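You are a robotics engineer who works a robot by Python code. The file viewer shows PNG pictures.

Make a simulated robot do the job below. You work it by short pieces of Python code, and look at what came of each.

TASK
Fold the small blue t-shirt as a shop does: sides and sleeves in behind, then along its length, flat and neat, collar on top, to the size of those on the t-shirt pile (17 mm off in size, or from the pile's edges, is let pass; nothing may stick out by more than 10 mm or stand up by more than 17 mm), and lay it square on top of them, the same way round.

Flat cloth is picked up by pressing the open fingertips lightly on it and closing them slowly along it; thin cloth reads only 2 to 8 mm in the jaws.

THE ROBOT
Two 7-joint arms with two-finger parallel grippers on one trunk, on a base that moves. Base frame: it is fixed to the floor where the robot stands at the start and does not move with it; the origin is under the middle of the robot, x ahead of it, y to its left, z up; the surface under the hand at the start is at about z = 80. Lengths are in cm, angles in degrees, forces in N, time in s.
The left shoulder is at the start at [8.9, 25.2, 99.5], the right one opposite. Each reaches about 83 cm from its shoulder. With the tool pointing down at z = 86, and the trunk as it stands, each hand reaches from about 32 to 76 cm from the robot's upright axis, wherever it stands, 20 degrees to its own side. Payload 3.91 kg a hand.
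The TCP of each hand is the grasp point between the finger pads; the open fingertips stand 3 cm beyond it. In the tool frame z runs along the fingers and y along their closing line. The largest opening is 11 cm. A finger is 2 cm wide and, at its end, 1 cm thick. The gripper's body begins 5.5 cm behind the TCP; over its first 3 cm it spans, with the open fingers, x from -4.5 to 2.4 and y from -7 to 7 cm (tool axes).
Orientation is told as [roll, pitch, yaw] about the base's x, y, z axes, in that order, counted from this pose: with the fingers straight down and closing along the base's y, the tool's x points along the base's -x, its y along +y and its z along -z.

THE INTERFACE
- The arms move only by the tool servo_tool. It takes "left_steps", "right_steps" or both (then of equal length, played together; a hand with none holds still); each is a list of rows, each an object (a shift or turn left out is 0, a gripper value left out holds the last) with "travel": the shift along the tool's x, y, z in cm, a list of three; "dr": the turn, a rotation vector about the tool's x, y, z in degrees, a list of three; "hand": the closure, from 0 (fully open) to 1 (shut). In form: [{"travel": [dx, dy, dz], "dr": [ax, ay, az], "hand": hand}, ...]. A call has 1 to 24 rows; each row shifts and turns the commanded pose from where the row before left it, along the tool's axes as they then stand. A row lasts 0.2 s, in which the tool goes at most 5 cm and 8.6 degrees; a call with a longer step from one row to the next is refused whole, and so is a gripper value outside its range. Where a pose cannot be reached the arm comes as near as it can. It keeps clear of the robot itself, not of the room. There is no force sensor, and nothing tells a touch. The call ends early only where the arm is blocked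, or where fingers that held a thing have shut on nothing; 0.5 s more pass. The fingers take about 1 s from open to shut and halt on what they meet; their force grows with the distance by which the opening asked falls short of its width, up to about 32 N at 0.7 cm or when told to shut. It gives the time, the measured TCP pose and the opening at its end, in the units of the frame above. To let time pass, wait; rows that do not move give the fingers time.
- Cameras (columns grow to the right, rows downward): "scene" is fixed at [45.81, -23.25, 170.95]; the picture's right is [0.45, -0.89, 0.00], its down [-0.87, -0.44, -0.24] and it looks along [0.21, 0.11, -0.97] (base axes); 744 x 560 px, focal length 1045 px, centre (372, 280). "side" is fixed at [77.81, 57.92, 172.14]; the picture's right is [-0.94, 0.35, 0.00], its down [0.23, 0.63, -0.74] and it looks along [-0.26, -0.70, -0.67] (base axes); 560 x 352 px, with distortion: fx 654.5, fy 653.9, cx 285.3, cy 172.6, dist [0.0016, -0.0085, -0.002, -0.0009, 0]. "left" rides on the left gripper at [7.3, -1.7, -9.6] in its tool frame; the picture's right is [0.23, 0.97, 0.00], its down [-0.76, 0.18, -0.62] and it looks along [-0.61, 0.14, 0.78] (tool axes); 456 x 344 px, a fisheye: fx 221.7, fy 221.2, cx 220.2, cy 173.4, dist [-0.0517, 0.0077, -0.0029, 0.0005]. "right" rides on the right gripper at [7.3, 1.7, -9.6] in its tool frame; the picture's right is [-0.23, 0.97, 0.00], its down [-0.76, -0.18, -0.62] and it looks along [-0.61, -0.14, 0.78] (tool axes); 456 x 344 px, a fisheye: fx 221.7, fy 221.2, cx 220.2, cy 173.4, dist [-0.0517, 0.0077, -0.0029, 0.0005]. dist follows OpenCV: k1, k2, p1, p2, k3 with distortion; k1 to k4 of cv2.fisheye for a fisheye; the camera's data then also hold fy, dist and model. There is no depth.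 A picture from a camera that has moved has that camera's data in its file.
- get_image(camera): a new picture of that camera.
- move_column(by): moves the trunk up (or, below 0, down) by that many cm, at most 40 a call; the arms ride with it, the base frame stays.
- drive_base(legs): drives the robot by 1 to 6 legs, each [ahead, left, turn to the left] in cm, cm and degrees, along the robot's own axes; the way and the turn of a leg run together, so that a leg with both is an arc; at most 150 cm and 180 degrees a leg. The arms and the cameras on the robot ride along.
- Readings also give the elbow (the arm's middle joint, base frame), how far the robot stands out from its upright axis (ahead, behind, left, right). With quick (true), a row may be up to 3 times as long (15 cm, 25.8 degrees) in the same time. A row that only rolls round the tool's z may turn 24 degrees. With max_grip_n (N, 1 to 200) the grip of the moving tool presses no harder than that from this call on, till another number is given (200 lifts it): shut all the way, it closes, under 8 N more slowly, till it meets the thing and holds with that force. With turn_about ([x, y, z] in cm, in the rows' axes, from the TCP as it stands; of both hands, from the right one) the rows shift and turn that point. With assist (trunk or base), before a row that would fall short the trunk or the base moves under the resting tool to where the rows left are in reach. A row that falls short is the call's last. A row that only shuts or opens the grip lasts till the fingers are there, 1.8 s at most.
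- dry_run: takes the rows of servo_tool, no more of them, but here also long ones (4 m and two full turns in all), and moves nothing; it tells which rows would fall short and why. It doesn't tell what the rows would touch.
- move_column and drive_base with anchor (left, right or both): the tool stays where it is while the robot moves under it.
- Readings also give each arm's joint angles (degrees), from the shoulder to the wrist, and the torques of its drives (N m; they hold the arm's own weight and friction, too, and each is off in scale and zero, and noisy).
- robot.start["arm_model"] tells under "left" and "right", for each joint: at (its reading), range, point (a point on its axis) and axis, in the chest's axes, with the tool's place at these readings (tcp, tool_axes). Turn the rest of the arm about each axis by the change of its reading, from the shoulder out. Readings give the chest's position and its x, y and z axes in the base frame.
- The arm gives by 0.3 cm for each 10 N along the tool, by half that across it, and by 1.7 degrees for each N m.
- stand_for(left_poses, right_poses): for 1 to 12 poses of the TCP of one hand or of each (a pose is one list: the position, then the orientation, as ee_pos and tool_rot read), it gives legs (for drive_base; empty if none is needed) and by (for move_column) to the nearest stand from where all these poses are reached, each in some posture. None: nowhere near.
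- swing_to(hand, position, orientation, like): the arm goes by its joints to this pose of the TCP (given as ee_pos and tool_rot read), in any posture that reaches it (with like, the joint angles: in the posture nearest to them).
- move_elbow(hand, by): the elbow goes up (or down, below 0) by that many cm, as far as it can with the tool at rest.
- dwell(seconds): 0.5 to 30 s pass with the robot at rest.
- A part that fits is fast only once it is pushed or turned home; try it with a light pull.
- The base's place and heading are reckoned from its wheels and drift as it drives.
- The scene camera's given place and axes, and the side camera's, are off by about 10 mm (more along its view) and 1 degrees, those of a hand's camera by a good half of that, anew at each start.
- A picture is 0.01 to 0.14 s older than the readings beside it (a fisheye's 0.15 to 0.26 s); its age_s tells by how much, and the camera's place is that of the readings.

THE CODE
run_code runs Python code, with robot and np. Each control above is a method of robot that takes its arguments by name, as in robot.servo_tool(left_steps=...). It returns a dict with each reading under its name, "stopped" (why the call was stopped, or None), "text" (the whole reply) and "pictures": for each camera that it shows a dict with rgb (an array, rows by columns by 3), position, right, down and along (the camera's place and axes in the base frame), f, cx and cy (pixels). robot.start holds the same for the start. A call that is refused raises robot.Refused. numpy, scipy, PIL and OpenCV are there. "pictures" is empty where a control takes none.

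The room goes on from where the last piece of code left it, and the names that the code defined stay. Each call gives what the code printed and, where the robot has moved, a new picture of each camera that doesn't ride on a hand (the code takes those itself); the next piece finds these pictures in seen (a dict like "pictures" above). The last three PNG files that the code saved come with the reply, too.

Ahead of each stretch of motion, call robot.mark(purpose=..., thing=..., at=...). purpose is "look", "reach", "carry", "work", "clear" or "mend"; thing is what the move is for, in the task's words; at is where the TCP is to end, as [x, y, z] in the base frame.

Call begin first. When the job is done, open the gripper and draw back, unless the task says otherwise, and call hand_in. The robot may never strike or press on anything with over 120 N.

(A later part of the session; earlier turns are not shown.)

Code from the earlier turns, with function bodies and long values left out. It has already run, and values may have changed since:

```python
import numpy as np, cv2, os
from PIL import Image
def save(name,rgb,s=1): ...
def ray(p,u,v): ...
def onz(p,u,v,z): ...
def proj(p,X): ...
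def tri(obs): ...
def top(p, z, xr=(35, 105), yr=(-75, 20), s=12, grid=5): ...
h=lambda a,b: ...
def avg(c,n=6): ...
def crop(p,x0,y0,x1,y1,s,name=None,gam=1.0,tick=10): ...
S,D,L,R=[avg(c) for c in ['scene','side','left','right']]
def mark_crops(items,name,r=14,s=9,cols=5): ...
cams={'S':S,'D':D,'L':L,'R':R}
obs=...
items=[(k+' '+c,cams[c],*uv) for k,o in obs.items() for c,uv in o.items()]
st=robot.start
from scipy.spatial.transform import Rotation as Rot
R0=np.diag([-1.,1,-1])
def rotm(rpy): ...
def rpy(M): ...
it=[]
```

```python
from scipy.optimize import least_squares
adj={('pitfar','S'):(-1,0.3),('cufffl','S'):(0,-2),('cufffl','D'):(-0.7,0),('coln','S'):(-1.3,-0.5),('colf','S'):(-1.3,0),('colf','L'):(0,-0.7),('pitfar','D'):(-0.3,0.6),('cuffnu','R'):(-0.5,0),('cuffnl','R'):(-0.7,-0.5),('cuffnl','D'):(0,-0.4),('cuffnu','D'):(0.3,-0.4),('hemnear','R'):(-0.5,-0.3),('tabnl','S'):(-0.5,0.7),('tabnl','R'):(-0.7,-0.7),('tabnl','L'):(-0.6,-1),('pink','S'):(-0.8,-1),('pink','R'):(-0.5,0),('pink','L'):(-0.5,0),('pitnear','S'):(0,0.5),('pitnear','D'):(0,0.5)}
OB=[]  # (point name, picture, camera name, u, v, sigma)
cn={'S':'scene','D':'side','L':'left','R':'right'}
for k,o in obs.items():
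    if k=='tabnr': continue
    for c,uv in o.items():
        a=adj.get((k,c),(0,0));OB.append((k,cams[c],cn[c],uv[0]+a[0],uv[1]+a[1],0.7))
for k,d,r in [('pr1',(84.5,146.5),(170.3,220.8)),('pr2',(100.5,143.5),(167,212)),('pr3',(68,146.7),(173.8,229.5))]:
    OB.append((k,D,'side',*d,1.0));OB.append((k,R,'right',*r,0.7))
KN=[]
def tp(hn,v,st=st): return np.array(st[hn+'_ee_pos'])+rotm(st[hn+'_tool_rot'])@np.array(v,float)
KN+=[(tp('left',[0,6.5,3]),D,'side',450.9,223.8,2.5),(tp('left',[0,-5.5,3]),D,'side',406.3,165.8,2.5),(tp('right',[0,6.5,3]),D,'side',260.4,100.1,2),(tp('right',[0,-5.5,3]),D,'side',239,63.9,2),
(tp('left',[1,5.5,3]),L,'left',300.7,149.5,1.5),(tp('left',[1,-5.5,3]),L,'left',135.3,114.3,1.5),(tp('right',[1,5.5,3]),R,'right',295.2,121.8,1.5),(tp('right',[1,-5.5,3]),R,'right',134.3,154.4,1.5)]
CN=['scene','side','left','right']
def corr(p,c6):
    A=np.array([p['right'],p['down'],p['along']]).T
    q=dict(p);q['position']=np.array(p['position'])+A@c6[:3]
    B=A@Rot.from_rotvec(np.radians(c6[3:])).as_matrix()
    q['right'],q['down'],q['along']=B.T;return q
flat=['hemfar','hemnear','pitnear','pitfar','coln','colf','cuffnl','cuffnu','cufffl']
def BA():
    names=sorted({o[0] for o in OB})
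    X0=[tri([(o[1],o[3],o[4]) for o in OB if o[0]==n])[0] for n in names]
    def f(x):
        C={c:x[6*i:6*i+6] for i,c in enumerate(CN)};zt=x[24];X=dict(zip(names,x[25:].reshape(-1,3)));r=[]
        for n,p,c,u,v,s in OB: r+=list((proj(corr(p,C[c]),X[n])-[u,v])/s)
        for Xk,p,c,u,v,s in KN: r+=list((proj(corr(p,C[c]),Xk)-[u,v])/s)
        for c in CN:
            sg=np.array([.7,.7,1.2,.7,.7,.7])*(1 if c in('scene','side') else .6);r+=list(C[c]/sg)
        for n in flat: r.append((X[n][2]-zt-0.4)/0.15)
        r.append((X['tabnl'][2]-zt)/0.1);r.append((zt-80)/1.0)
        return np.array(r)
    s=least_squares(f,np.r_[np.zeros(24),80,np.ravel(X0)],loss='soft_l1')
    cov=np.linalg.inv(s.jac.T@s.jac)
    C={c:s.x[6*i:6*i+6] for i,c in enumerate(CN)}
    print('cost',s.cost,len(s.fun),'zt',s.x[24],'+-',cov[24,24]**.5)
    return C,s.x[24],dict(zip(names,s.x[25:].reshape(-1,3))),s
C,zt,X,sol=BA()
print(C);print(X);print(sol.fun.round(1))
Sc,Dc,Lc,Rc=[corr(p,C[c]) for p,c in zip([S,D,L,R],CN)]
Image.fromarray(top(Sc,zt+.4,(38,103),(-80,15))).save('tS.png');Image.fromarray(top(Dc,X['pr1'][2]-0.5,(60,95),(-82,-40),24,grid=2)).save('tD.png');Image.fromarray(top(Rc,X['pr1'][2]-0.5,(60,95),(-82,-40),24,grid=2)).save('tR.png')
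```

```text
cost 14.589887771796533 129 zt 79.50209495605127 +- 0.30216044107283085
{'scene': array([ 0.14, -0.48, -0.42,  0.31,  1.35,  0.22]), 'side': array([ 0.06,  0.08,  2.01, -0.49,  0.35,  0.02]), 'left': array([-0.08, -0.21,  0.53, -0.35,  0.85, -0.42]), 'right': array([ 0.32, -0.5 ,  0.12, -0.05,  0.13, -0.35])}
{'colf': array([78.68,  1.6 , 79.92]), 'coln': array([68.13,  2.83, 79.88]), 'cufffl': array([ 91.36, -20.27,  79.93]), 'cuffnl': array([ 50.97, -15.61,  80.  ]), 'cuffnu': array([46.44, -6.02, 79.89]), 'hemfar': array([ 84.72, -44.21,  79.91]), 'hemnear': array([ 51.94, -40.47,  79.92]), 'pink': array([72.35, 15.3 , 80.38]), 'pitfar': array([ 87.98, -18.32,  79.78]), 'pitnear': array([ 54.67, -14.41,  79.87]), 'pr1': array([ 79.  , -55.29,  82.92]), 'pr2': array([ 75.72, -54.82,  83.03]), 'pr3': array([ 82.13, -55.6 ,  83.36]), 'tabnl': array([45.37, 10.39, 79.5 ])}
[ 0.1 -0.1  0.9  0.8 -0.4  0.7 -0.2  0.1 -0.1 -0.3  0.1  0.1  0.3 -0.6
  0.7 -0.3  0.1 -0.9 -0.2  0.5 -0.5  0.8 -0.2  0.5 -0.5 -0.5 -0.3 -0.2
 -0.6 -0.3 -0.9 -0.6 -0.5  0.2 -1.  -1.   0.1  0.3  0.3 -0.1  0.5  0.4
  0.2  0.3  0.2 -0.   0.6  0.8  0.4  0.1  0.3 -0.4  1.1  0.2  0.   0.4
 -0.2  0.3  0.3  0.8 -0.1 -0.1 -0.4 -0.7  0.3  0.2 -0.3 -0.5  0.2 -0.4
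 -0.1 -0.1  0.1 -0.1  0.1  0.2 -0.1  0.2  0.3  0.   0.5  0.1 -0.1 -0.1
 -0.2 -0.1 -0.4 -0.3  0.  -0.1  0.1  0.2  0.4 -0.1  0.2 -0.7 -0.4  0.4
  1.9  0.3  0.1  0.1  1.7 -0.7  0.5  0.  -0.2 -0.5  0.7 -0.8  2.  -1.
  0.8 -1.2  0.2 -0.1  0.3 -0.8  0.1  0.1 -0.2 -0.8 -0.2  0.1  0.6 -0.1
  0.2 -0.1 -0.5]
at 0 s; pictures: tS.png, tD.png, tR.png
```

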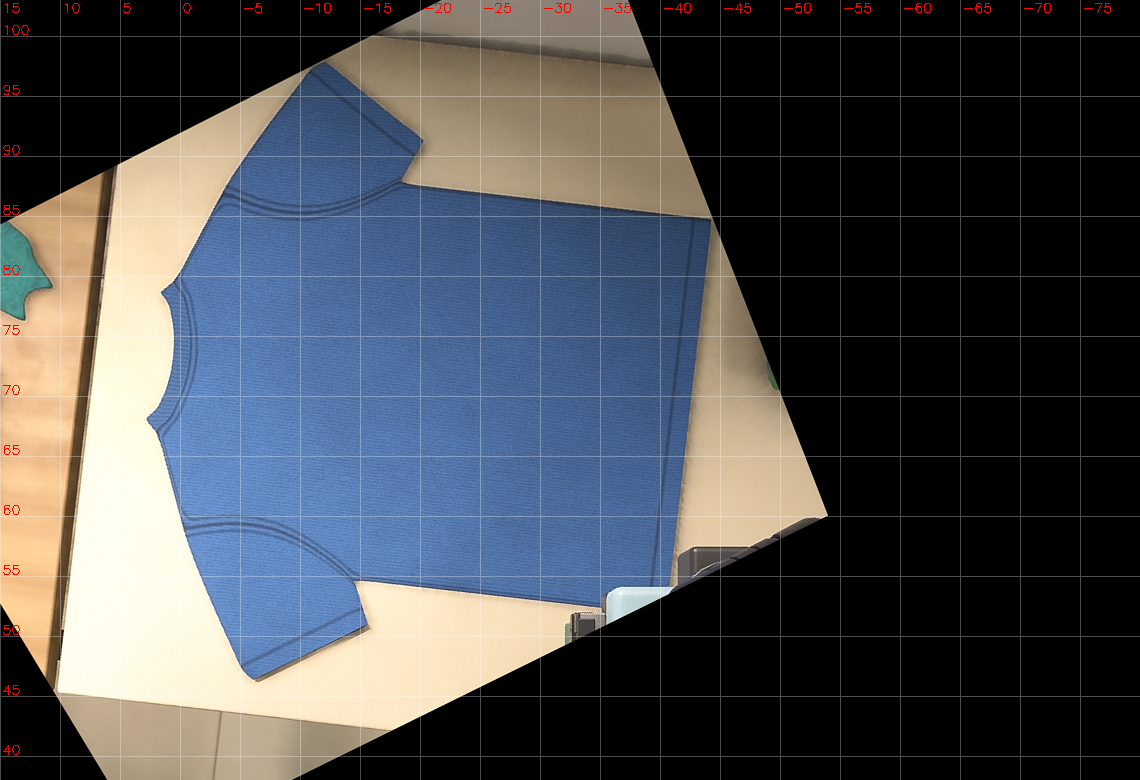

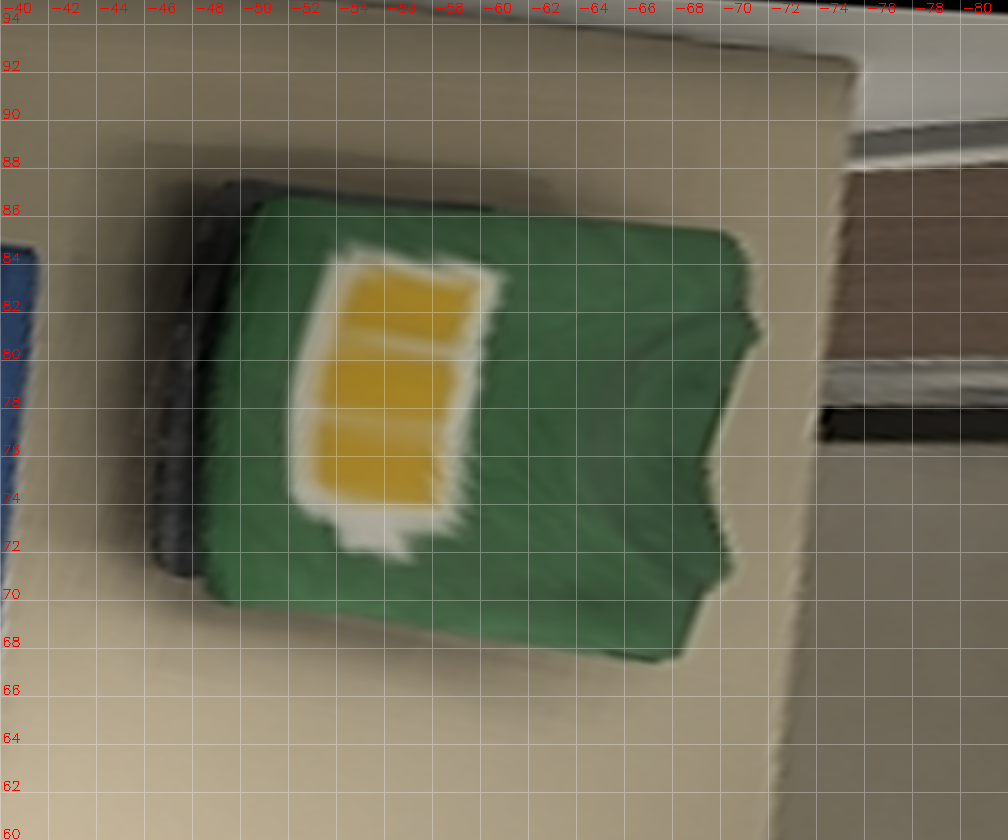

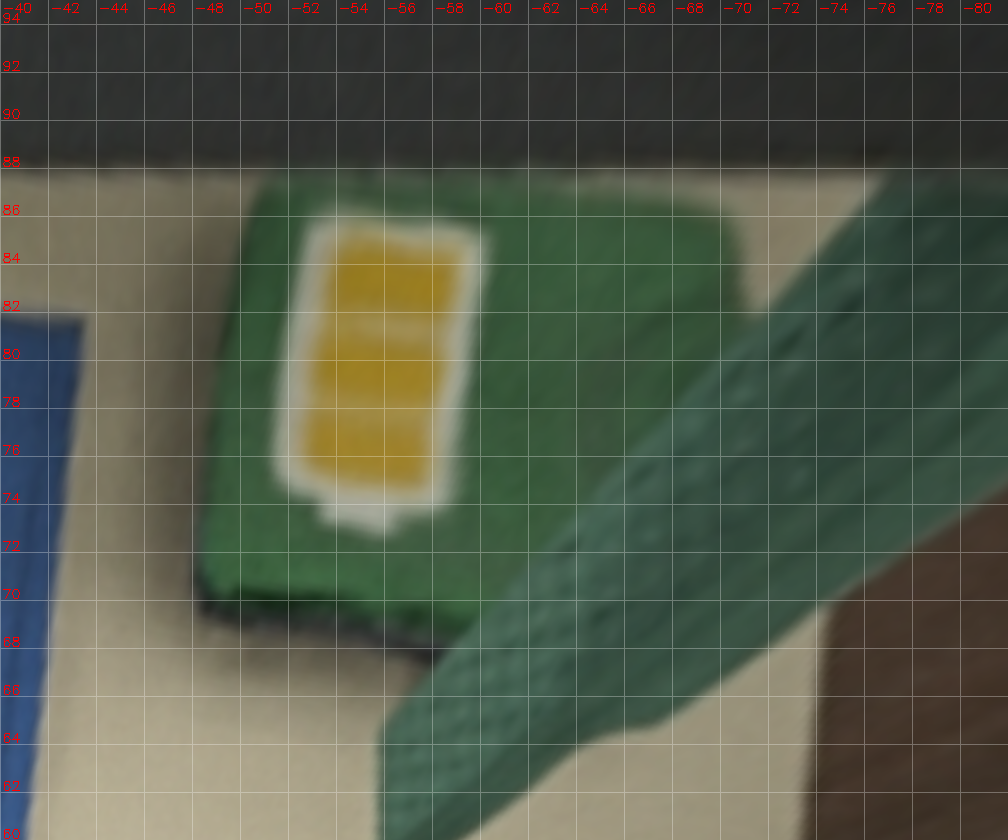

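```python
crop(L,150,0,456,130,4,'a.png',0.7,20);crop(D,380,0,560,352,3,'b.png',0.6,20)
for z in (10,20,30,40,50,60,70): print(z,onz(Dc,446,343,z),onz(Dc,428,315,z),onz(Lc,245,3,z),onz(Lc,268,6,z))
print('legs',onz(Lc,219,62,0),onz(Lc,230,66,0),onz(Lc,91,36,0),onz(Rc,379,35,0))
TH=-6.5
ea=np.array([np.cos(np.radians(TH)),np.sin(np.radians(TH)),0]);eb=np.array([-ea[1],ea[0],0]);ez=np.array([0,0,1.])
O=np.array([73.4,2.2,0])
def W(a,b,z): return O+a*ea+b*eb+z*ez
def AB(Xp): return np.array([(Xp-O)@ea,(Xp-O)@eb,Xp[2]])
for k in X: print(k,AB(X[k]))
print('wall',AB(onz(Sc,535,0,79.5)),AB(onz(Sc,743,122,79.5)),AB(onz(Dc,10,106,79.5)),'robot',AB(np.zeros(3)))
for ori in ([0,0,TH],[0,-20,TH],[0,-35,TH]):
    print(ori,robot.stand_for(left_poses=[list(W(24,-11,83))+ori],right_poses=[list(W(15.5,-43,83))+ori]))
print(robot.stand_for(left_poses=[list(W(24,-11,83))+[0,-20,TH],list(W(-24,-11,83))+[0,0,TH]],right_poses=[list(W(15.5,-43,83))+[0,0,TH],list(W(-15.5,-43,83))+[0,0,TH]]))
```

```text
10 [ -2.96 -24.34  10.  ] [ -2.99 -34.52  10.  ] [13.03 11.02 10.  ] [10.99 21.91 10.  ]
20 [  2.03 -19.3   20.  ] [  2.   -28.85  20.  ] [14.49 10.2  20.  ] [12.62 20.11 20.  ]
30 [  7.02 -14.27  30.  ] [  7.   -23.18  30.  ] [15.94  9.37 30.  ] [14.26 18.3  30.  ]
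40 [12.01 -9.23 40.  ] [ 11.99 -17.52  40.  ] [17.39  8.55 40.  ] [15.9  16.49 40.  ]
50 [17.  -4.2 50. ] [ 16.98 -11.85  50.  ] [18.84  7.73 50.  ] [17.54 14.68 50.  ]
60 [21.99  0.83 60.  ] [21.97 -6.18 60.  ] [20.3  6.9 60. ] [19.17 12.88 60.  ]
70 [26.98  5.87 70.  ] [26.96 -0.51 70.  ] [21.75  6.08 70.  ] [20.81 11.07 70.  ]
legs [48.74  7.07  0.  ] [49.6  13.38  0.  ] [ 40.43 -71.4    0.  ] [48.1 62.2  0. ]
colf [ 5.32  0.   79.92]
coln [-5.3   0.03 79.88]
cufffl [ 20.39 -20.3   79.93]
cuffnl [-20.27 -20.23  80.  ]
cuffnu [-25.86 -11.22  79.89]
hemfar [ 16.5  -44.83  79.91]
hemnear [-16.49 -44.83  79.92]
pink [-2.53 12.89 80.38]
pitfar [ 16.81 -18.74  79.78]
pitnear [-16.73 -18.63  79.87]
pr1 [ 12.07 -56.48  82.92]
pr2 [  8.76 -56.39  83.03]
pr3 [ 15.22 -56.44  83.36]
tabnl [-28.78   4.96  79.5 ]
wall [ 29.08 -15.45  79.5 ] [ 28.95 -38.6   79.5 ] [ 28.83 -79.61  79.5 ] robot [-72.68 -10.49   0.  ]
[0, 0, -6.5] {'stopped': None, 'text': 'legs: [[30.0, -22.5, 0.0], [0.0, 0.0, -15.0]]\nby: 0.0', 'legs': [[30.0, -22.5, 0.0], [0.0, 0.0, -15.0]], 'by': 0.0, 'pictures': {}}
[0, -20, -6.5] {'stopped': None, 'text': 'legs: [[30.0, -30.0, 0.0]]\nby: 0.0', 'legs': [[30.0, -30.0, 0.0]], 'by': 0.0, 'pictures': {}}
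[0, -35, -6.5] {'stopped': None, 'text': 'legs: [[30.0, -22.5, 0.0]]\nby: 0.0', 'legs': [[30.0, -22.5, 0.0]], 'by': 0.0, 'pictures': {}}
{'stopped': None, 'text': 'legs: None\nby: None', 'legs': None, 'by': None, 'pictures': {}}
at 0 s; pictures: scene, side, a.png, b.png
```

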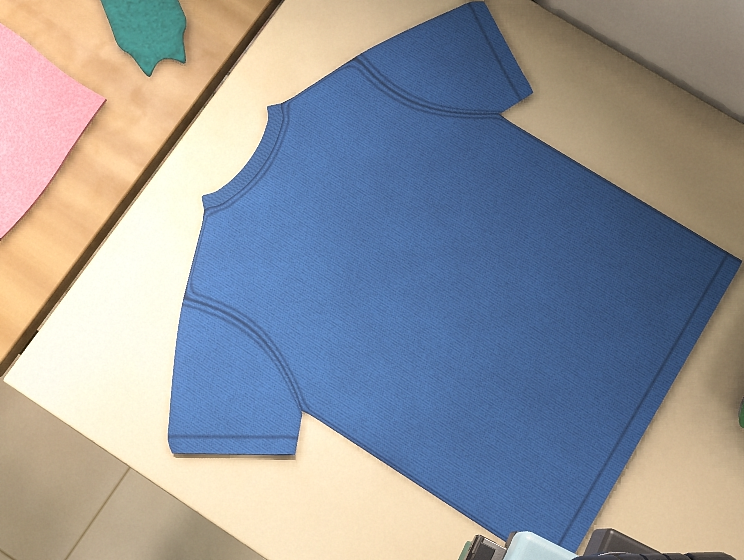

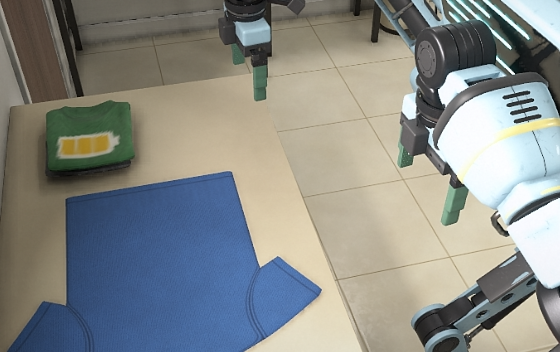

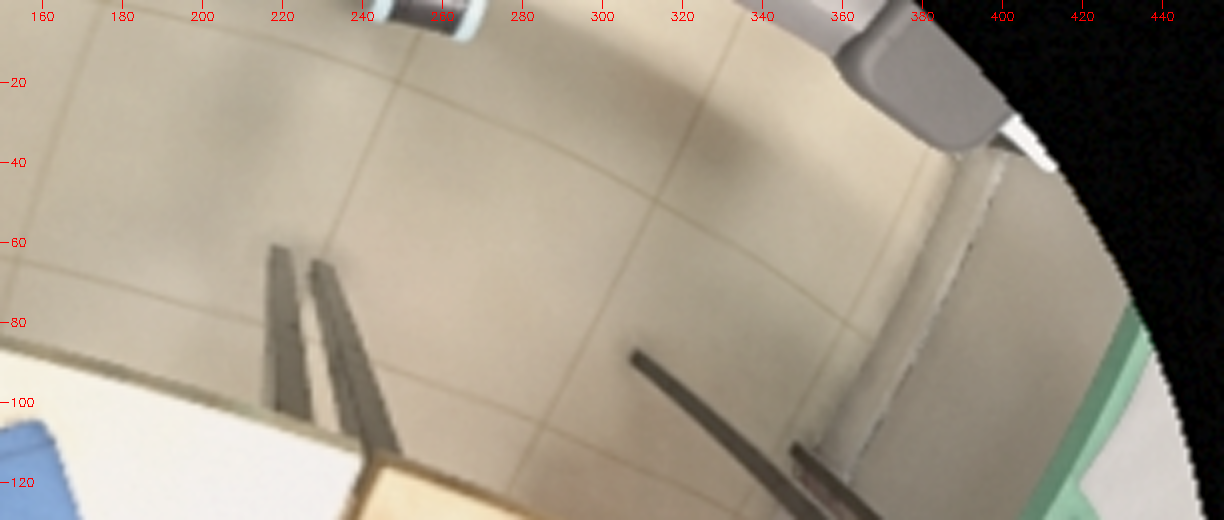

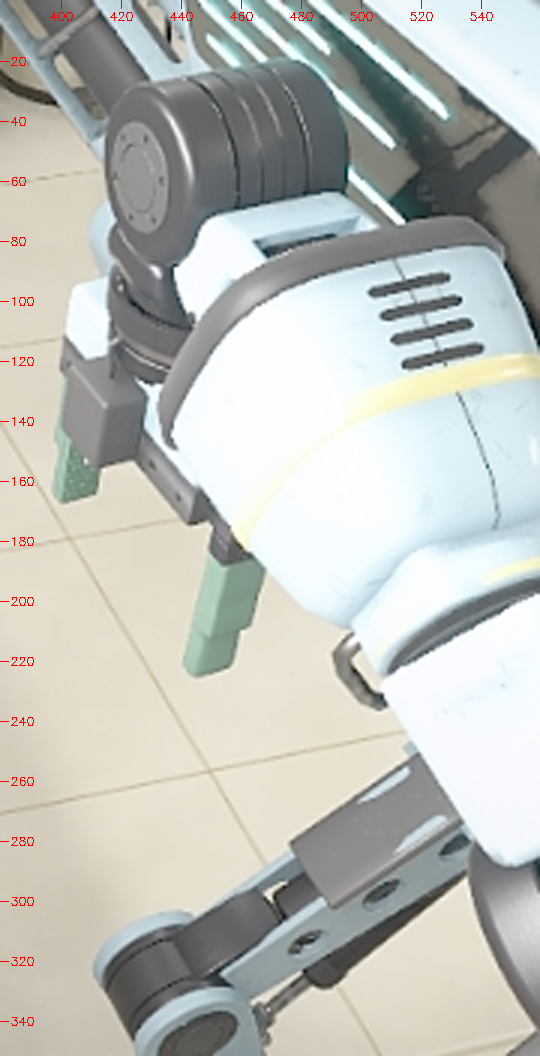

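```python
from scipy.spatial.transform import Slerp
from scipy.interpolate import PchipInterpolator
state=dict(robot.start)
def upd(r):
    global state
    for k,v in r.items():
        if k not in('pictures','text'): state[k]=v
    return r
def cur(hn): return np.array(state[hn+'_ee_pos'],float),rotm(state[hn+'_tool_rot'])
def ori(yaw=0,pitch=0,roll=0):
    # yaw relative to the shirt; pitch<0: fingers point away from the robot
    return Rot.from_euler('xyz',[roll,pitch,yaw+TH],degrees=True).as_matrix()@R0
OFF={'left':np.zeros(3),'right':np.zeros(3)}  # told = world + OFF
def tip(hn,a,b,z,yaw=0,pitch=0,roll=0):
    M=ori(yaw,pitch,roll);return W(a,b,z)+OFF[hn]-3*M[:,2],M
def rows(start,poses,hands=None):
    p,M=start;out=[]
    for i,(q,N) in enumerate(poses):
        r={'travel':[float(x) for x in M.T@(q-p)],'dr':[float(x) for x in Rot.from_matrix(M.T@N).as_rotvec(degrees=True)]}
        if hands is not None and hands[i] is not None: r['hand']=float(np.clip(hands[i],0,1))
        out.append(r);p,M=q,N
    return out
print(ori(0,-30)[:,2])
def emu(pose,F,bb,hd=TH):
    base=W(-72.68+F,bb,0);Rz=Rot.from_euler('z',-hd,degrees=True).as_matrix()
    return Rz@(pose[0]-base),Rz@pose[1]
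for F in (10,14,18):
    Lp=[tip('left',-22.7,-12.6,88),tip('left',-22.7,-12.6,80,0,-10),tip('left',-17,-12.6,88,0,-5),tip('left',-9,-12.6,90,0,10),tip('left',-1,-12.6,87,0,20),tip('left',2,-12.6,81,0,30),tip('left',7,-12.6,82,0,30)]
    Rp=[tip('right',-16,-42,88),tip('right',-16,-42,80,0,-10),tip('right',-13,-42,84,0,-5),tip('right',-9,-42,85,0,10),tip('right',-6,-42,84,0,20),tip('right',-4,-42,81,0,35),tip('right',1,-42,82,0,35)]
    r=robot.dry_run(left_steps=rows(cur('left'),[emu(p,F,-28) for p in Lp]),right_steps=rows(cur('right'),[emu(p,F,-28) for p in Rp]))
    print(F,r['text'])
for F in (20,23,26):
    Lp=[tip('left',10,-12.6,90),tip('left',22.7,-12.6,80,0,-15),tip('left',9,-12.6,90,0,-25),tip('left',-2,-12.6,81,0,-40),tip('left',-7,-12.6,82,0,-40)]
    Rp=[tip('right',10,-42,90),tip('right',16,-42,80,0,0),tip('right',9,-42,85,0,-20),tip('right',4,-42,81,0,-40),tip('right',-1,-42,82,0,-40)]
    r=robot.dry_run(left_steps=rows(cur('left'),[emu(p,F,-28) for p in Lp]),right_steps=rows(cur('right'),[emu(p,F,-28) for p in Rp]))
    print(F,r['text'])
```

```text
[ 0.5  -0.06 -0.87]
10 left hand would fall short: row 6, 7 (row 6: joint 6 at its end (1 is at the shoulder); short by 3.9 cm and 5.0 degrees; no clear posture reaches the last pose from here; it does with the base 20.0 cm ahead and 0.0 to the left; with assist the robot looks for a place from which the rows are in reach)
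right hand would fall short: row 4, 5, 6, 7 (row 4: joint 2 at its end (1 is at the shoulder); short by 2.3 cm and 7.0 degrees; no clear posture reaches the last pose from here; it does with the base 10.0 cm ahead and 0.0 to the left; it does with the tool turned by [0.0, -30.0, 0.0] degrees about the base axes; with assist the robot looks for a place from which the rows are in reach)
14 left hand would fall short: row 7 (row 7: joint 6 at its end (1 is at the shoulder); short by 4.5 cm and 0.0 degrees; no clear posture reaches the last pose from here; it does with the base 10.0 cm ahead and 0.0 to the left; it does with the tool turned by [0.0, -30.0, 0.0] degrees about the base axes; with assist the robot looks for a place from which the rows are in reach)
right hand would fall short: row 4, 5, 6, 7 (row 4: joint 2 at its end (1 is at the shoulder); short by 0.3 cm and 1.0 degrees; the last pose is in reach with the trunk moved by -5.0 cm; with assist the robot looks for a place from which the rows are in reach)
18 left hand would fall short: row 1, 2, 3, 7 (row 1: the arm would meet the robot's body; short by 3.8 cm and 0.0 degrees; the last pose is in reach with the trunk moved by -5.0 cm; with assist the robot looks for a place from which the rows are in reach)
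right hand would fall short: row 5, 6, 7 (row 5: joint 2 at its end (1 is at the shoulder); short by 1.7 cm and 5.0 degrees; another posture of the arm reaches the last pose; with assist the robot looks for a place from which the rows are in reach)
20 left hand would fall short: row 5 (row 5: joint 4 at its end (1 is at the shoulder); short by 1.0 cm and 0.0 degrees; the last pose is in reach with the trunk moved by 5.0 cm; with assist the robot looks for a place from which the rows are in reach)
right hand would fall short: row 1, 2, 3 (row 1: joint 2 at its end (1 is at the shoulder); short by 8.7 cm and 0.0 degrees; another posture of the arm reaches the last pose; with assist the robot looks for a place from which the rows are in reach)
23 left hand would fall short: row 5 (row 5: joint 4 at its end (1 is at the shoulder); short by 4.1 cm and 0.0 degrees; the last pose is in reach with the trunk moved by 15.0 cm; with assist the robot looks for a place from which the rows are in reach)
right hand would fall short: row 1, 2, 3 (row 1: joint 2 at its end (1 is at the shoulder); short by 6.1 cm and 0.0 degrees; another posture of the arm reaches the last pose; with assist the robot looks for a place from which the rows are in reach)
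26 left hand would fall short: row 4, 5 (row 4: joint 4 at its end (1 is at the shoulder); short by 2.0 cm and 2.0 degrees; the last pose is in reach with the trunk moved by 15.0 cm; with assist the robot looks for a place from which the rows are in reach)
right hand would fall short: row 1, 2, 3, 5 (row 1: joint 2 at its end (1 is at the shoulder); short by 3.7 cm and 0.0 degrees; the last pose is in reach with the trunk moved by 5.0 cm; with assist the robot looks for a place from which the rows are in reach)
at 0 s; pictures: scene, side
```

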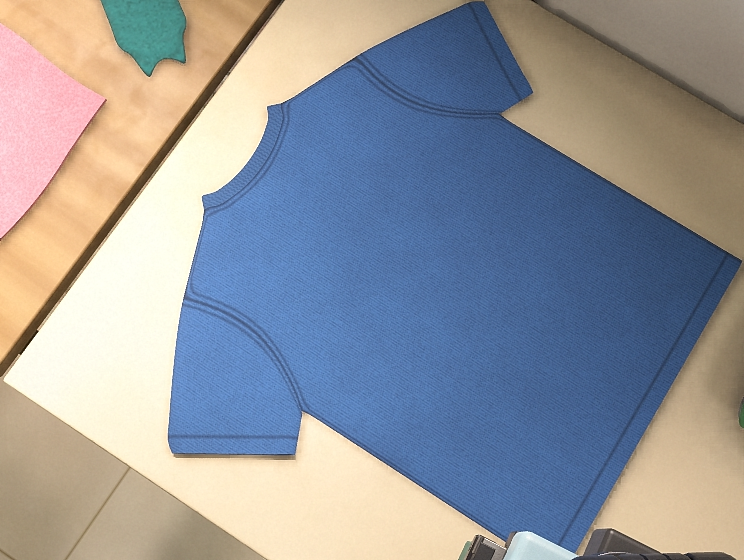

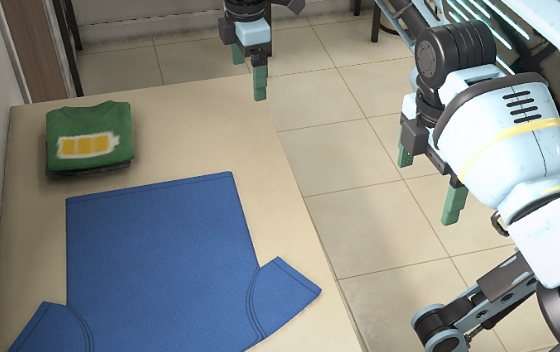

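```python
AM=robot.start['arm_model']
def rod(a,t):
    K=np.array([[0,-a[2],a[1]],[a[2],0,-a[0]],[-a[1],a[0],0]]);return np.eye(3)+np.sin(t)*K+(1-np.cos(t))*K@K
def fk(hn,q):
    m=AM[hn];Rr=np.eye(3);t=np.zeros(3);ax=[];pt=[]
    for i in range(7):
        a=np.array(m['axis'][i]);a=a/np.linalg.norm(a);p=np.array(m['point'][i])
        ax.append(Rr@a);pt.append(Rr@p+t)
        Q=rod(a,np.radians(q[i]-m['at'][i]));t=Rr@(p-Q@p)+t;Rr=Rr@Q
    return Rr@np.array(m['tcp'])+t,Rr@np.array(m['tool_axes']).T,np.array(ax),np.array(pt)
CH=(np.array(st['chest position']),np.array(st['chest axes']).T)
def ik(hn,pose,q0,ch=None,it=60,pull=0.15):
    ch=ch or CH
    p=ch[1].T@(pose[0]-ch[0]);M=ch[1].T@pose[1];rg=np.array(AM[hn]['range']);q=np.array(q0,float)
    for k in range(it):
        x,Rr,ax,pt=fk(hn,q);e=np.r_[p-x,20*Rot.from_matrix(M@Rr.T).as_rotvec()]
        J=np.vstack([np.cross(ax,x-pt).T,20*ax.T]);Ji=J.T@np.linalg.inv(J@J.T+1.0*np.eye(6))
        g=(np.exp(-(q-rg[:,0])/12)-np.exp(-(rg[:,1]-q)/12))*pull*(k<it-8)
        dq=np.degrees(Ji@e+(np.eye(7)-np.linalg.pinv(J)@J)@g);dq*=min(1,15/np.abs(dq).max())
        q=np.clip(q+dq,rg[:,0],rg[:,1])
    x,Rr,ax,pt=fk(hn,q);e=np.r_[p-x,20*Rot.from_matrix(M@Rr.T).as_rotvec()]
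    return q,np.linalg.norm(e),min((q-rg[:,0]).min(),(rg[:,1]-q).min()),ch[0]+ch[1]@pt[3]
print(CH[0]+CH[1]@fk('left',st['left_joint angles'])[0])
rng=np.random.default_rng(0)
F=15
for hn,pose in [('left',tip('left',-22.7,-12.6,80)),('right',tip('right',-16,-42,80))]:
    rg=np.array(AM[hn]['range']);found=[]
    for k in range(25):
        q,e,m,el=ik(hn,emu(pose,F,-28),rng.uniform(rg[:,0],rg[:,1]),it=90)
        if e<0.2 and not any(np.abs(q-f).max()<25 for f in found): found.append(q);print(hn,q.round(),round(m),el.round())
    print('from now',ik(hn,emu(pose,F,-28),st[hn+'_joint angles']))
```

```text
[ 36.17   3.54 111.71]
left [-32. 138.  73. 139. -81.  77. -87.] 5 [ 34.  46. 109.]
left [134.  44. -92. 139. -84.  88. -85.] 5 [ 35.  46. 103.]
left [-32. 138.  73. 139.  99. -77.  93.] 5 [ 34.  46. 109.]
left [130.  44. -89. 139.  95. -90.  95.] 5 [ 35.  46. 101.]
from now (array([135.39,  44.12, -94.09, 139.28, -83.74,  86.52, -85.27]), np.float64(1.725322681196771e-14), np.float64(4.718193073932014), array([ 34.54,  46.22, 103.54]))
right [-37. 141.  75. 125.  99. -79.  84.] 6 [ 36. -44. 107.]
right [136.  40. -96. 125.  96. -86.  85.] 19 [ 36. -44. 104.]
right [-36. 141.  75. 125. -81.  79. -96.] 6 [ 36. -44. 107.]
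right [138.  40. -98. 125. -83.  84. -95.] 19 [ 36. -44. 105.]
from now (array([-35.04, 141.46,  73.79, 125.42,  99.81, -78.23,  83.77]), np.float64(2.0978725384681165e-14), np.float64(5.537028439052733), array([ 35.46, -43.68, 107.77]))
at 0 s; pictures: none, as the robot has not moved
```

```python
def leg_to(F,bb,hd=TH):
    x,y,hh=state['robot x, y, heading'];t=W(-72.68+F,bb,0);d=t[:2]-[x,y];dh=hd-hh
    a=np.radians(hh+dh/2);return [float(d[0]*np.cos(a)+d[1]*np.sin(a)),float(-d[0]*np.sin(a)+d[1]*np.cos(a)),float(dh)]
lg=leg_to(14,-27);print(lg)
robot.mark(purpose='reach',thing='small blue t-shirt',at=[float(v) for v in W(-22.7,-12.6,83)])
r=upd(robot.drive_base(legs=[lg]));print(r['text'])
S1,D1,L1,R1=[avg(c,4) for c in CN];st1=dict(state)
save('a.png',L1['rgb'],2.5);save('b.png',R1['rgb'],2.5)
```

```text
[13.080923839184504, -17.401739166697897, -6.8]
time: 2.3
left_ee_pos: [48.23, -18.62, 111.72]
left_tool_rot: [0.0, 0.2, -7.0]
left_opening: 10.99
left_joint angles: [161.9, 17.0, -74.2, 97.3, -50.2, 108.2, -88.5]
left_joint torques: [13.03, 2.23, 5.59, -4.44, 0.12, -0.07, 0.0]
left_elbow: [50.2, 9.9, 119.29]
right_ee_pos: [56.15, -59.64, 107.45]
right_tool_rot: [0.0, 0.3, -6.4]
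right_opening: 10.99
right_joint angles: [10.7, 132.6, 43.0, 90.2, 128.3, -98.3, 27.8]
right_joint torques: [11.74, 8.06, 6.12, -3.93, -0.07, 0.03, 0.11]
right_elbow: [27.41, -68.49, 120.32]
trunk travel left (down, up): [-25.4, 26.0]
robot x, y, heading: [11.98, -18.23, -6.6]
stands out: [54.0, 32.0, 39.0, 56.0]
chest position: [19.07, -18.85, 100.69]
chest axes: [[0.804, -0.0932, -0.5873], [0.1147, 0.9934, -0.0006], [0.5835, -0.0669, 0.8094]]
at 2 s; pictures: scene, side, a.png, b.png
```

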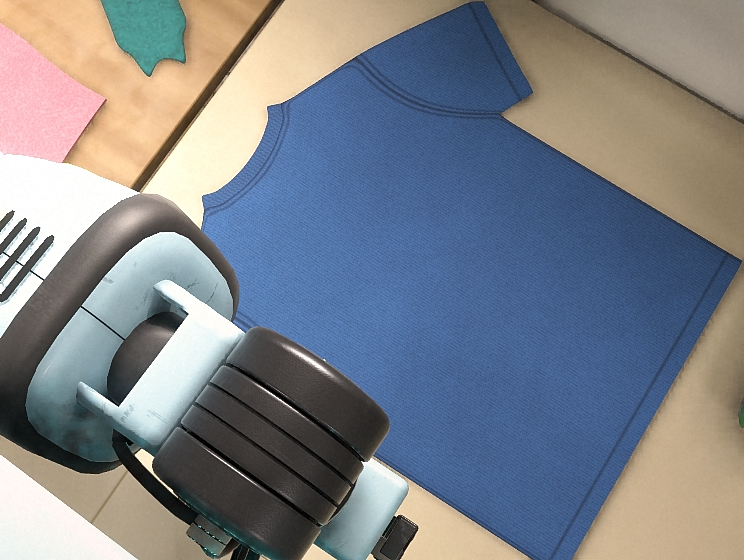

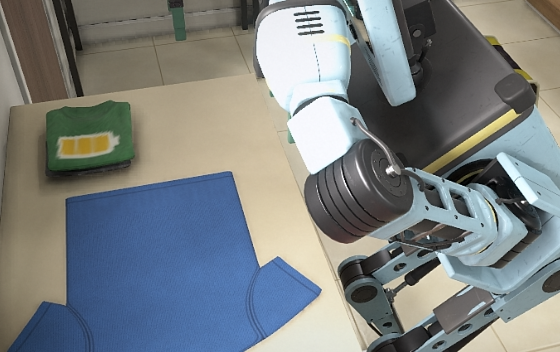

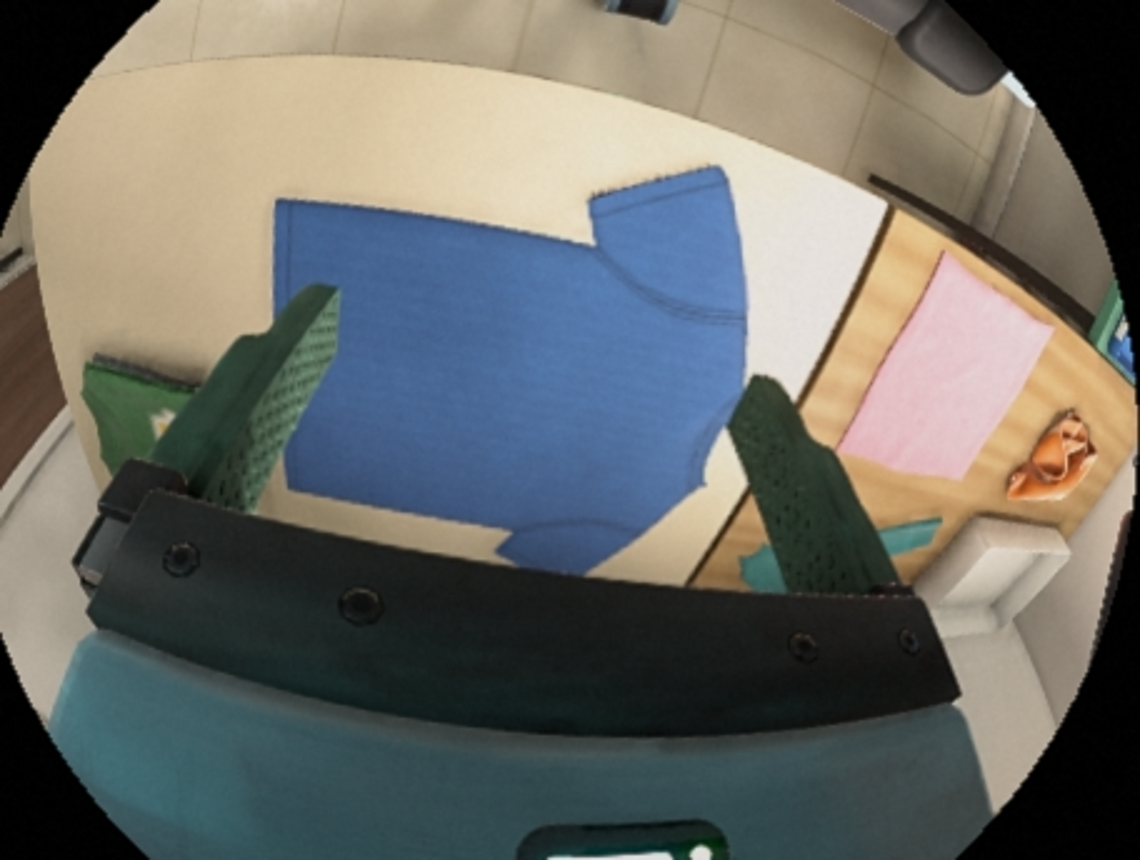

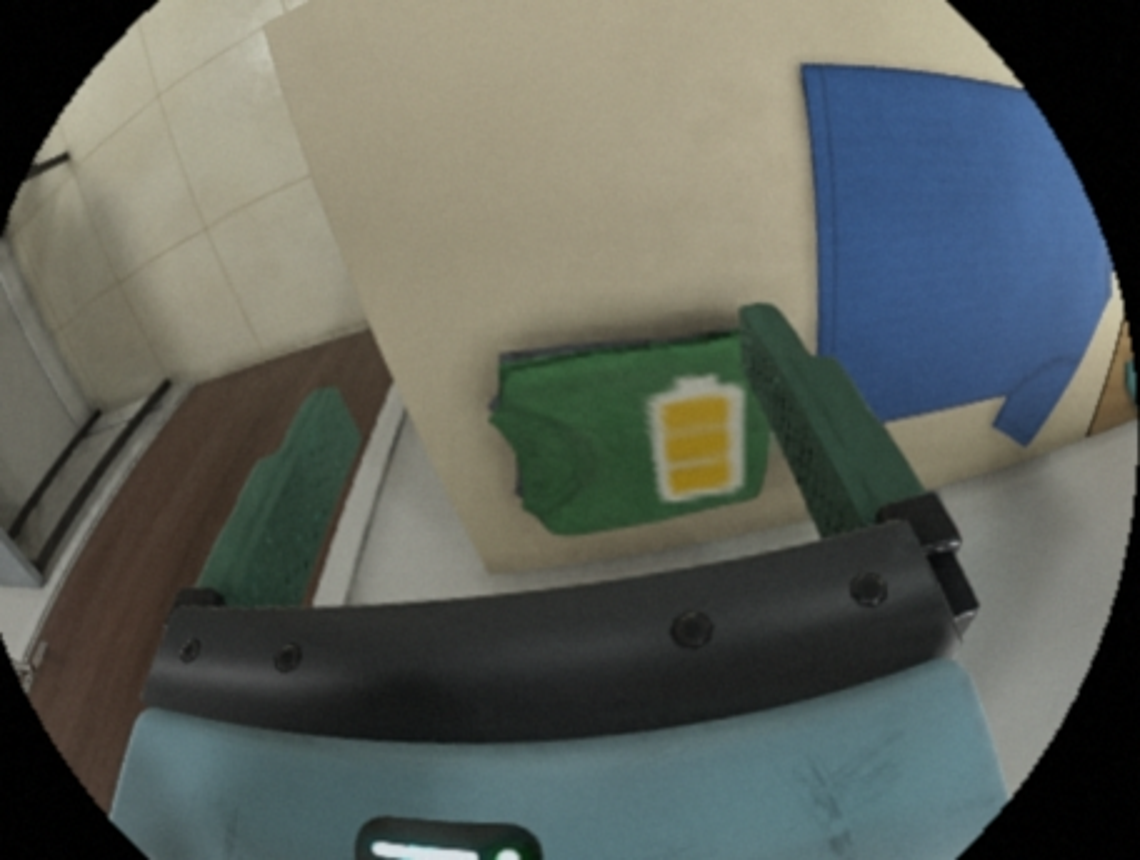

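```python
new={'hemnear':[('left',L1,*h(275,199)),('right',R1,*h(801,64))],'pitnear':[('left',L1,*h(596,246))],'cuffnl':[('left',L1,*h(588,200))],'cuffnu':[('left',L1,*h(722,166))],
'hemfar':[('left',L1,*h(289,489))],'pitfar':[('left',L1,*h(513,529)),('right',R1,*h(1006,396))],'cufffl':[('left',L1,*h(495,551)),('right',R1,*h(992,427))],'colf':[('left',L1,*h(707,484))],'tabnl':[('left',L1,*h(889,202))],'pink':[('left',L1,*h(836,452))],
'pr1':[('right',R1,*h(699,446))],'pr2':[('right',R1,*h(696,413))],'pr3':[('right',R1,*h(700,478))],
'pcn':[('right',R1,*h(490,420)),('side',D,110.3,99.8)],'pcf':[('right',R1,*h(523,503)),('side',D,65.3,105.7)],'tabfr':[('right',R1,*h(490,573)),('side',D,10.3,106.3)]}
mark_crops([(k,*o[1:]) for k,v in new.items() for o in v],'a.png',cols=6,r=12)
L1['ep']=1;R1['ep']=1
for k,v in new.items():
    for c,p,u,vv in v: OB.append((k,p,c,u,vv,0.7))
def drift(p,d,piv):
    Q=Rot.from_euler('z',d[2],degrees=True).as_matrix();q=dict(p);pv=np.array([piv[0],piv[1],0])
    q['position']=Q@(np.array(p['position'])-pv)+pv+[d[0],d[1],0]
    for k in('right','down','along'): q[k]=Q@np.array(p[k])
    return q
PIV={1:state['robot x, y, heading']}
def BA2():
    names=sorted({o[0] for o in OB});eps=sorted(PIV);ne=3*len(eps)
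    X0=[tri([(o[1],o[3],o[4]) for o in OB if o[0]==n])[0] for n in names]
    def f(x):
        C={c:x[6*i:6*i+6] for i,c in enumerate(CN)};zt=x[24];E=dict(zip(eps,x[25:25+ne].reshape(-1,3)));X=dict(zip(names,x[25+ne:].reshape(-1,3)));r=[];cache={}
        def cam(p,c):
            if id(p) not in cache:
                q=corr(p,C[c])
                if p.get('ep'): q=drift(q,E[p['ep']],PIV[p['ep']])
                cache[id(p)]=q
            return cache[id(p)]
        for n,p,c,u,v,s in OB: r+=list((proj(cam(p,c),X[n])-[u,v])/s)
        for Xk,p,c,u,v,s in KN: r+=list((proj(corr(p,C[c]),Xk)-[u,v])/s)
        for c in CN:
            sg=np.array([.7,.7,1.2,.7,.7,.7])*(1 if c in('scene','side') else .6);r+=list(C[c]/sg)
        for e in eps: r+=list(E[e]/[.5,.5,.5])
        for n in flat: r.append((X[n][2]-zt-0.4)/0.15)
        r.append((X['tabnl'][2]-zt)/0.1);r.append((X['tabfr'][2]-zt)/0.1);r.append((zt-80)/1.0)
        return np.array(r)
    s=least_squares(f,np.r_[np.zeros(24),80,np.zeros(ne),np.ravel(X0)],loss='soft_l1')
    cov=np.linalg.inv(s.jac.T@s.jac)
    print('cost',s.cost,len(s.fun),'zt',s.x[24],'+-',cov[24,24]**.5)
    return {c:s.x[6*i:6*i+6] for i,c in enumerate(CN)},s.x[24],dict(zip(eps,s.x[25:25+ne].reshape(-1,3))),dict(zip(names,s.x[25+ne:].reshape(-1,3))),s
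C,zt,E,X,sol=BA2();print(C,E)
for k in X: print(k,AB(X[k]))
def cal(p,c):
    q=corr(p,C[c])
    return drift(q,E[p['ep']],PIV[p['ep']]) if p.get('ep') else q
def tops(p,z,ar=(-30,30),br=(-50,6),s=16,grid=2,gam=1):
    As=np.arange(ar[1],ar[0],-1/s);Bs=np.arange(br[1],br[0],-1/s);B_,A_=np.meshgrid(Bs,As)
    uv=proj(p,O+A_[...,None]*ea+B_[...,None]*eb+z*ez).astype(np.float32)
    im=cv2.remap(p['rgb'],uv[...,0],uv[...,1],cv2.INTER_CUBIC);im=(255*(im/255.)**gam).astype(np.uint8);ov=im.copy()
    for x in range(int(np.ceil(ar[0]/grid)*grid),int(ar[1])+1,grid):
        r=int(round((ar[1]-x)*s));cv2.line(ov,(0,r),(im.shape[1],r),(255,255,255),1)
        for t in(im,ov):cv2.putText(t,str(x),(2,r+4),0,0.4,(255,0,0),1)
    for y in range(int(np.ceil(br[0]/grid)*grid),int(br[1])+1,grid):
        c=int(round((br[1]-y)*s));cv2.line(ov,(c,0),(c,im.shape[0]),(255,255,255),1)
        for t in(im,ov):cv2.putText(t,str(abs(y)),(c-7,12),0,0.4,(255,0,0),1)
    return cv2.addWeighted(im,0.8,ov,0.2,0)
Image.fromarray(np.hstack([tops(cal(R1,'right'),82.2,(-2,24),(-75,-46),24,gam=.7),tops(cal(D,'side'),82.2,(-2,24),(-75,-46),24,gam=.7)])).save('b.png')
crop(R1,185,115,320,225,8,'c.png',0.7)
```

```text
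cost 19.103776197339002 177 zt 79.45648561939178 +- 0.24485729864345215
{'scene': array([-0.04, -0.57, -0.51,  0.28,  1.48,  0.19]), 'side': array([ 0.05,  0.12,  1.8 , -0.47,  0.35,  0.04]), 'left': array([-0.1 , -0.23,  0.57, -0.38,  0.86, -0.41]), 'right': array([ 0.35, -0.5 ,  0.08, -0.1 ,  0.03, -0.38])} {1: array([ 0.06, -0.26, -0.26])}
colf [ 5.38  0.02 79.86]
coln [-5.25  0.04 79.83]
cufffl [ 20.48 -20.29  79.96]
cuffnl [-20.24 -20.24  79.96]
cuffnu [-25.84 -11.2   79.86]
hemfar [ 16.61 -44.9   79.88]
hemnear [-16.48 -44.91  79.88]
pcf [ 15.85 -72.28  82.54]
pcn [  6.08 -72.25  82.64]
pink [-2.47 12.92 80.3 ]
pitfar [ 16.9  -18.75  79.7 ]
pitnear [-16.69 -18.63  79.83]
pr1 [ 12.15 -56.52  82.99]
pr2 [  8.84 -56.51  82.98]
pr3 [ 15.4  -56.62  83.33]
tabfr [ 28.88 -79.73  79.44]
tabnl [-28.77   4.96  79.44]
at 2 s; pictures: a.png, b.png, c.png
```

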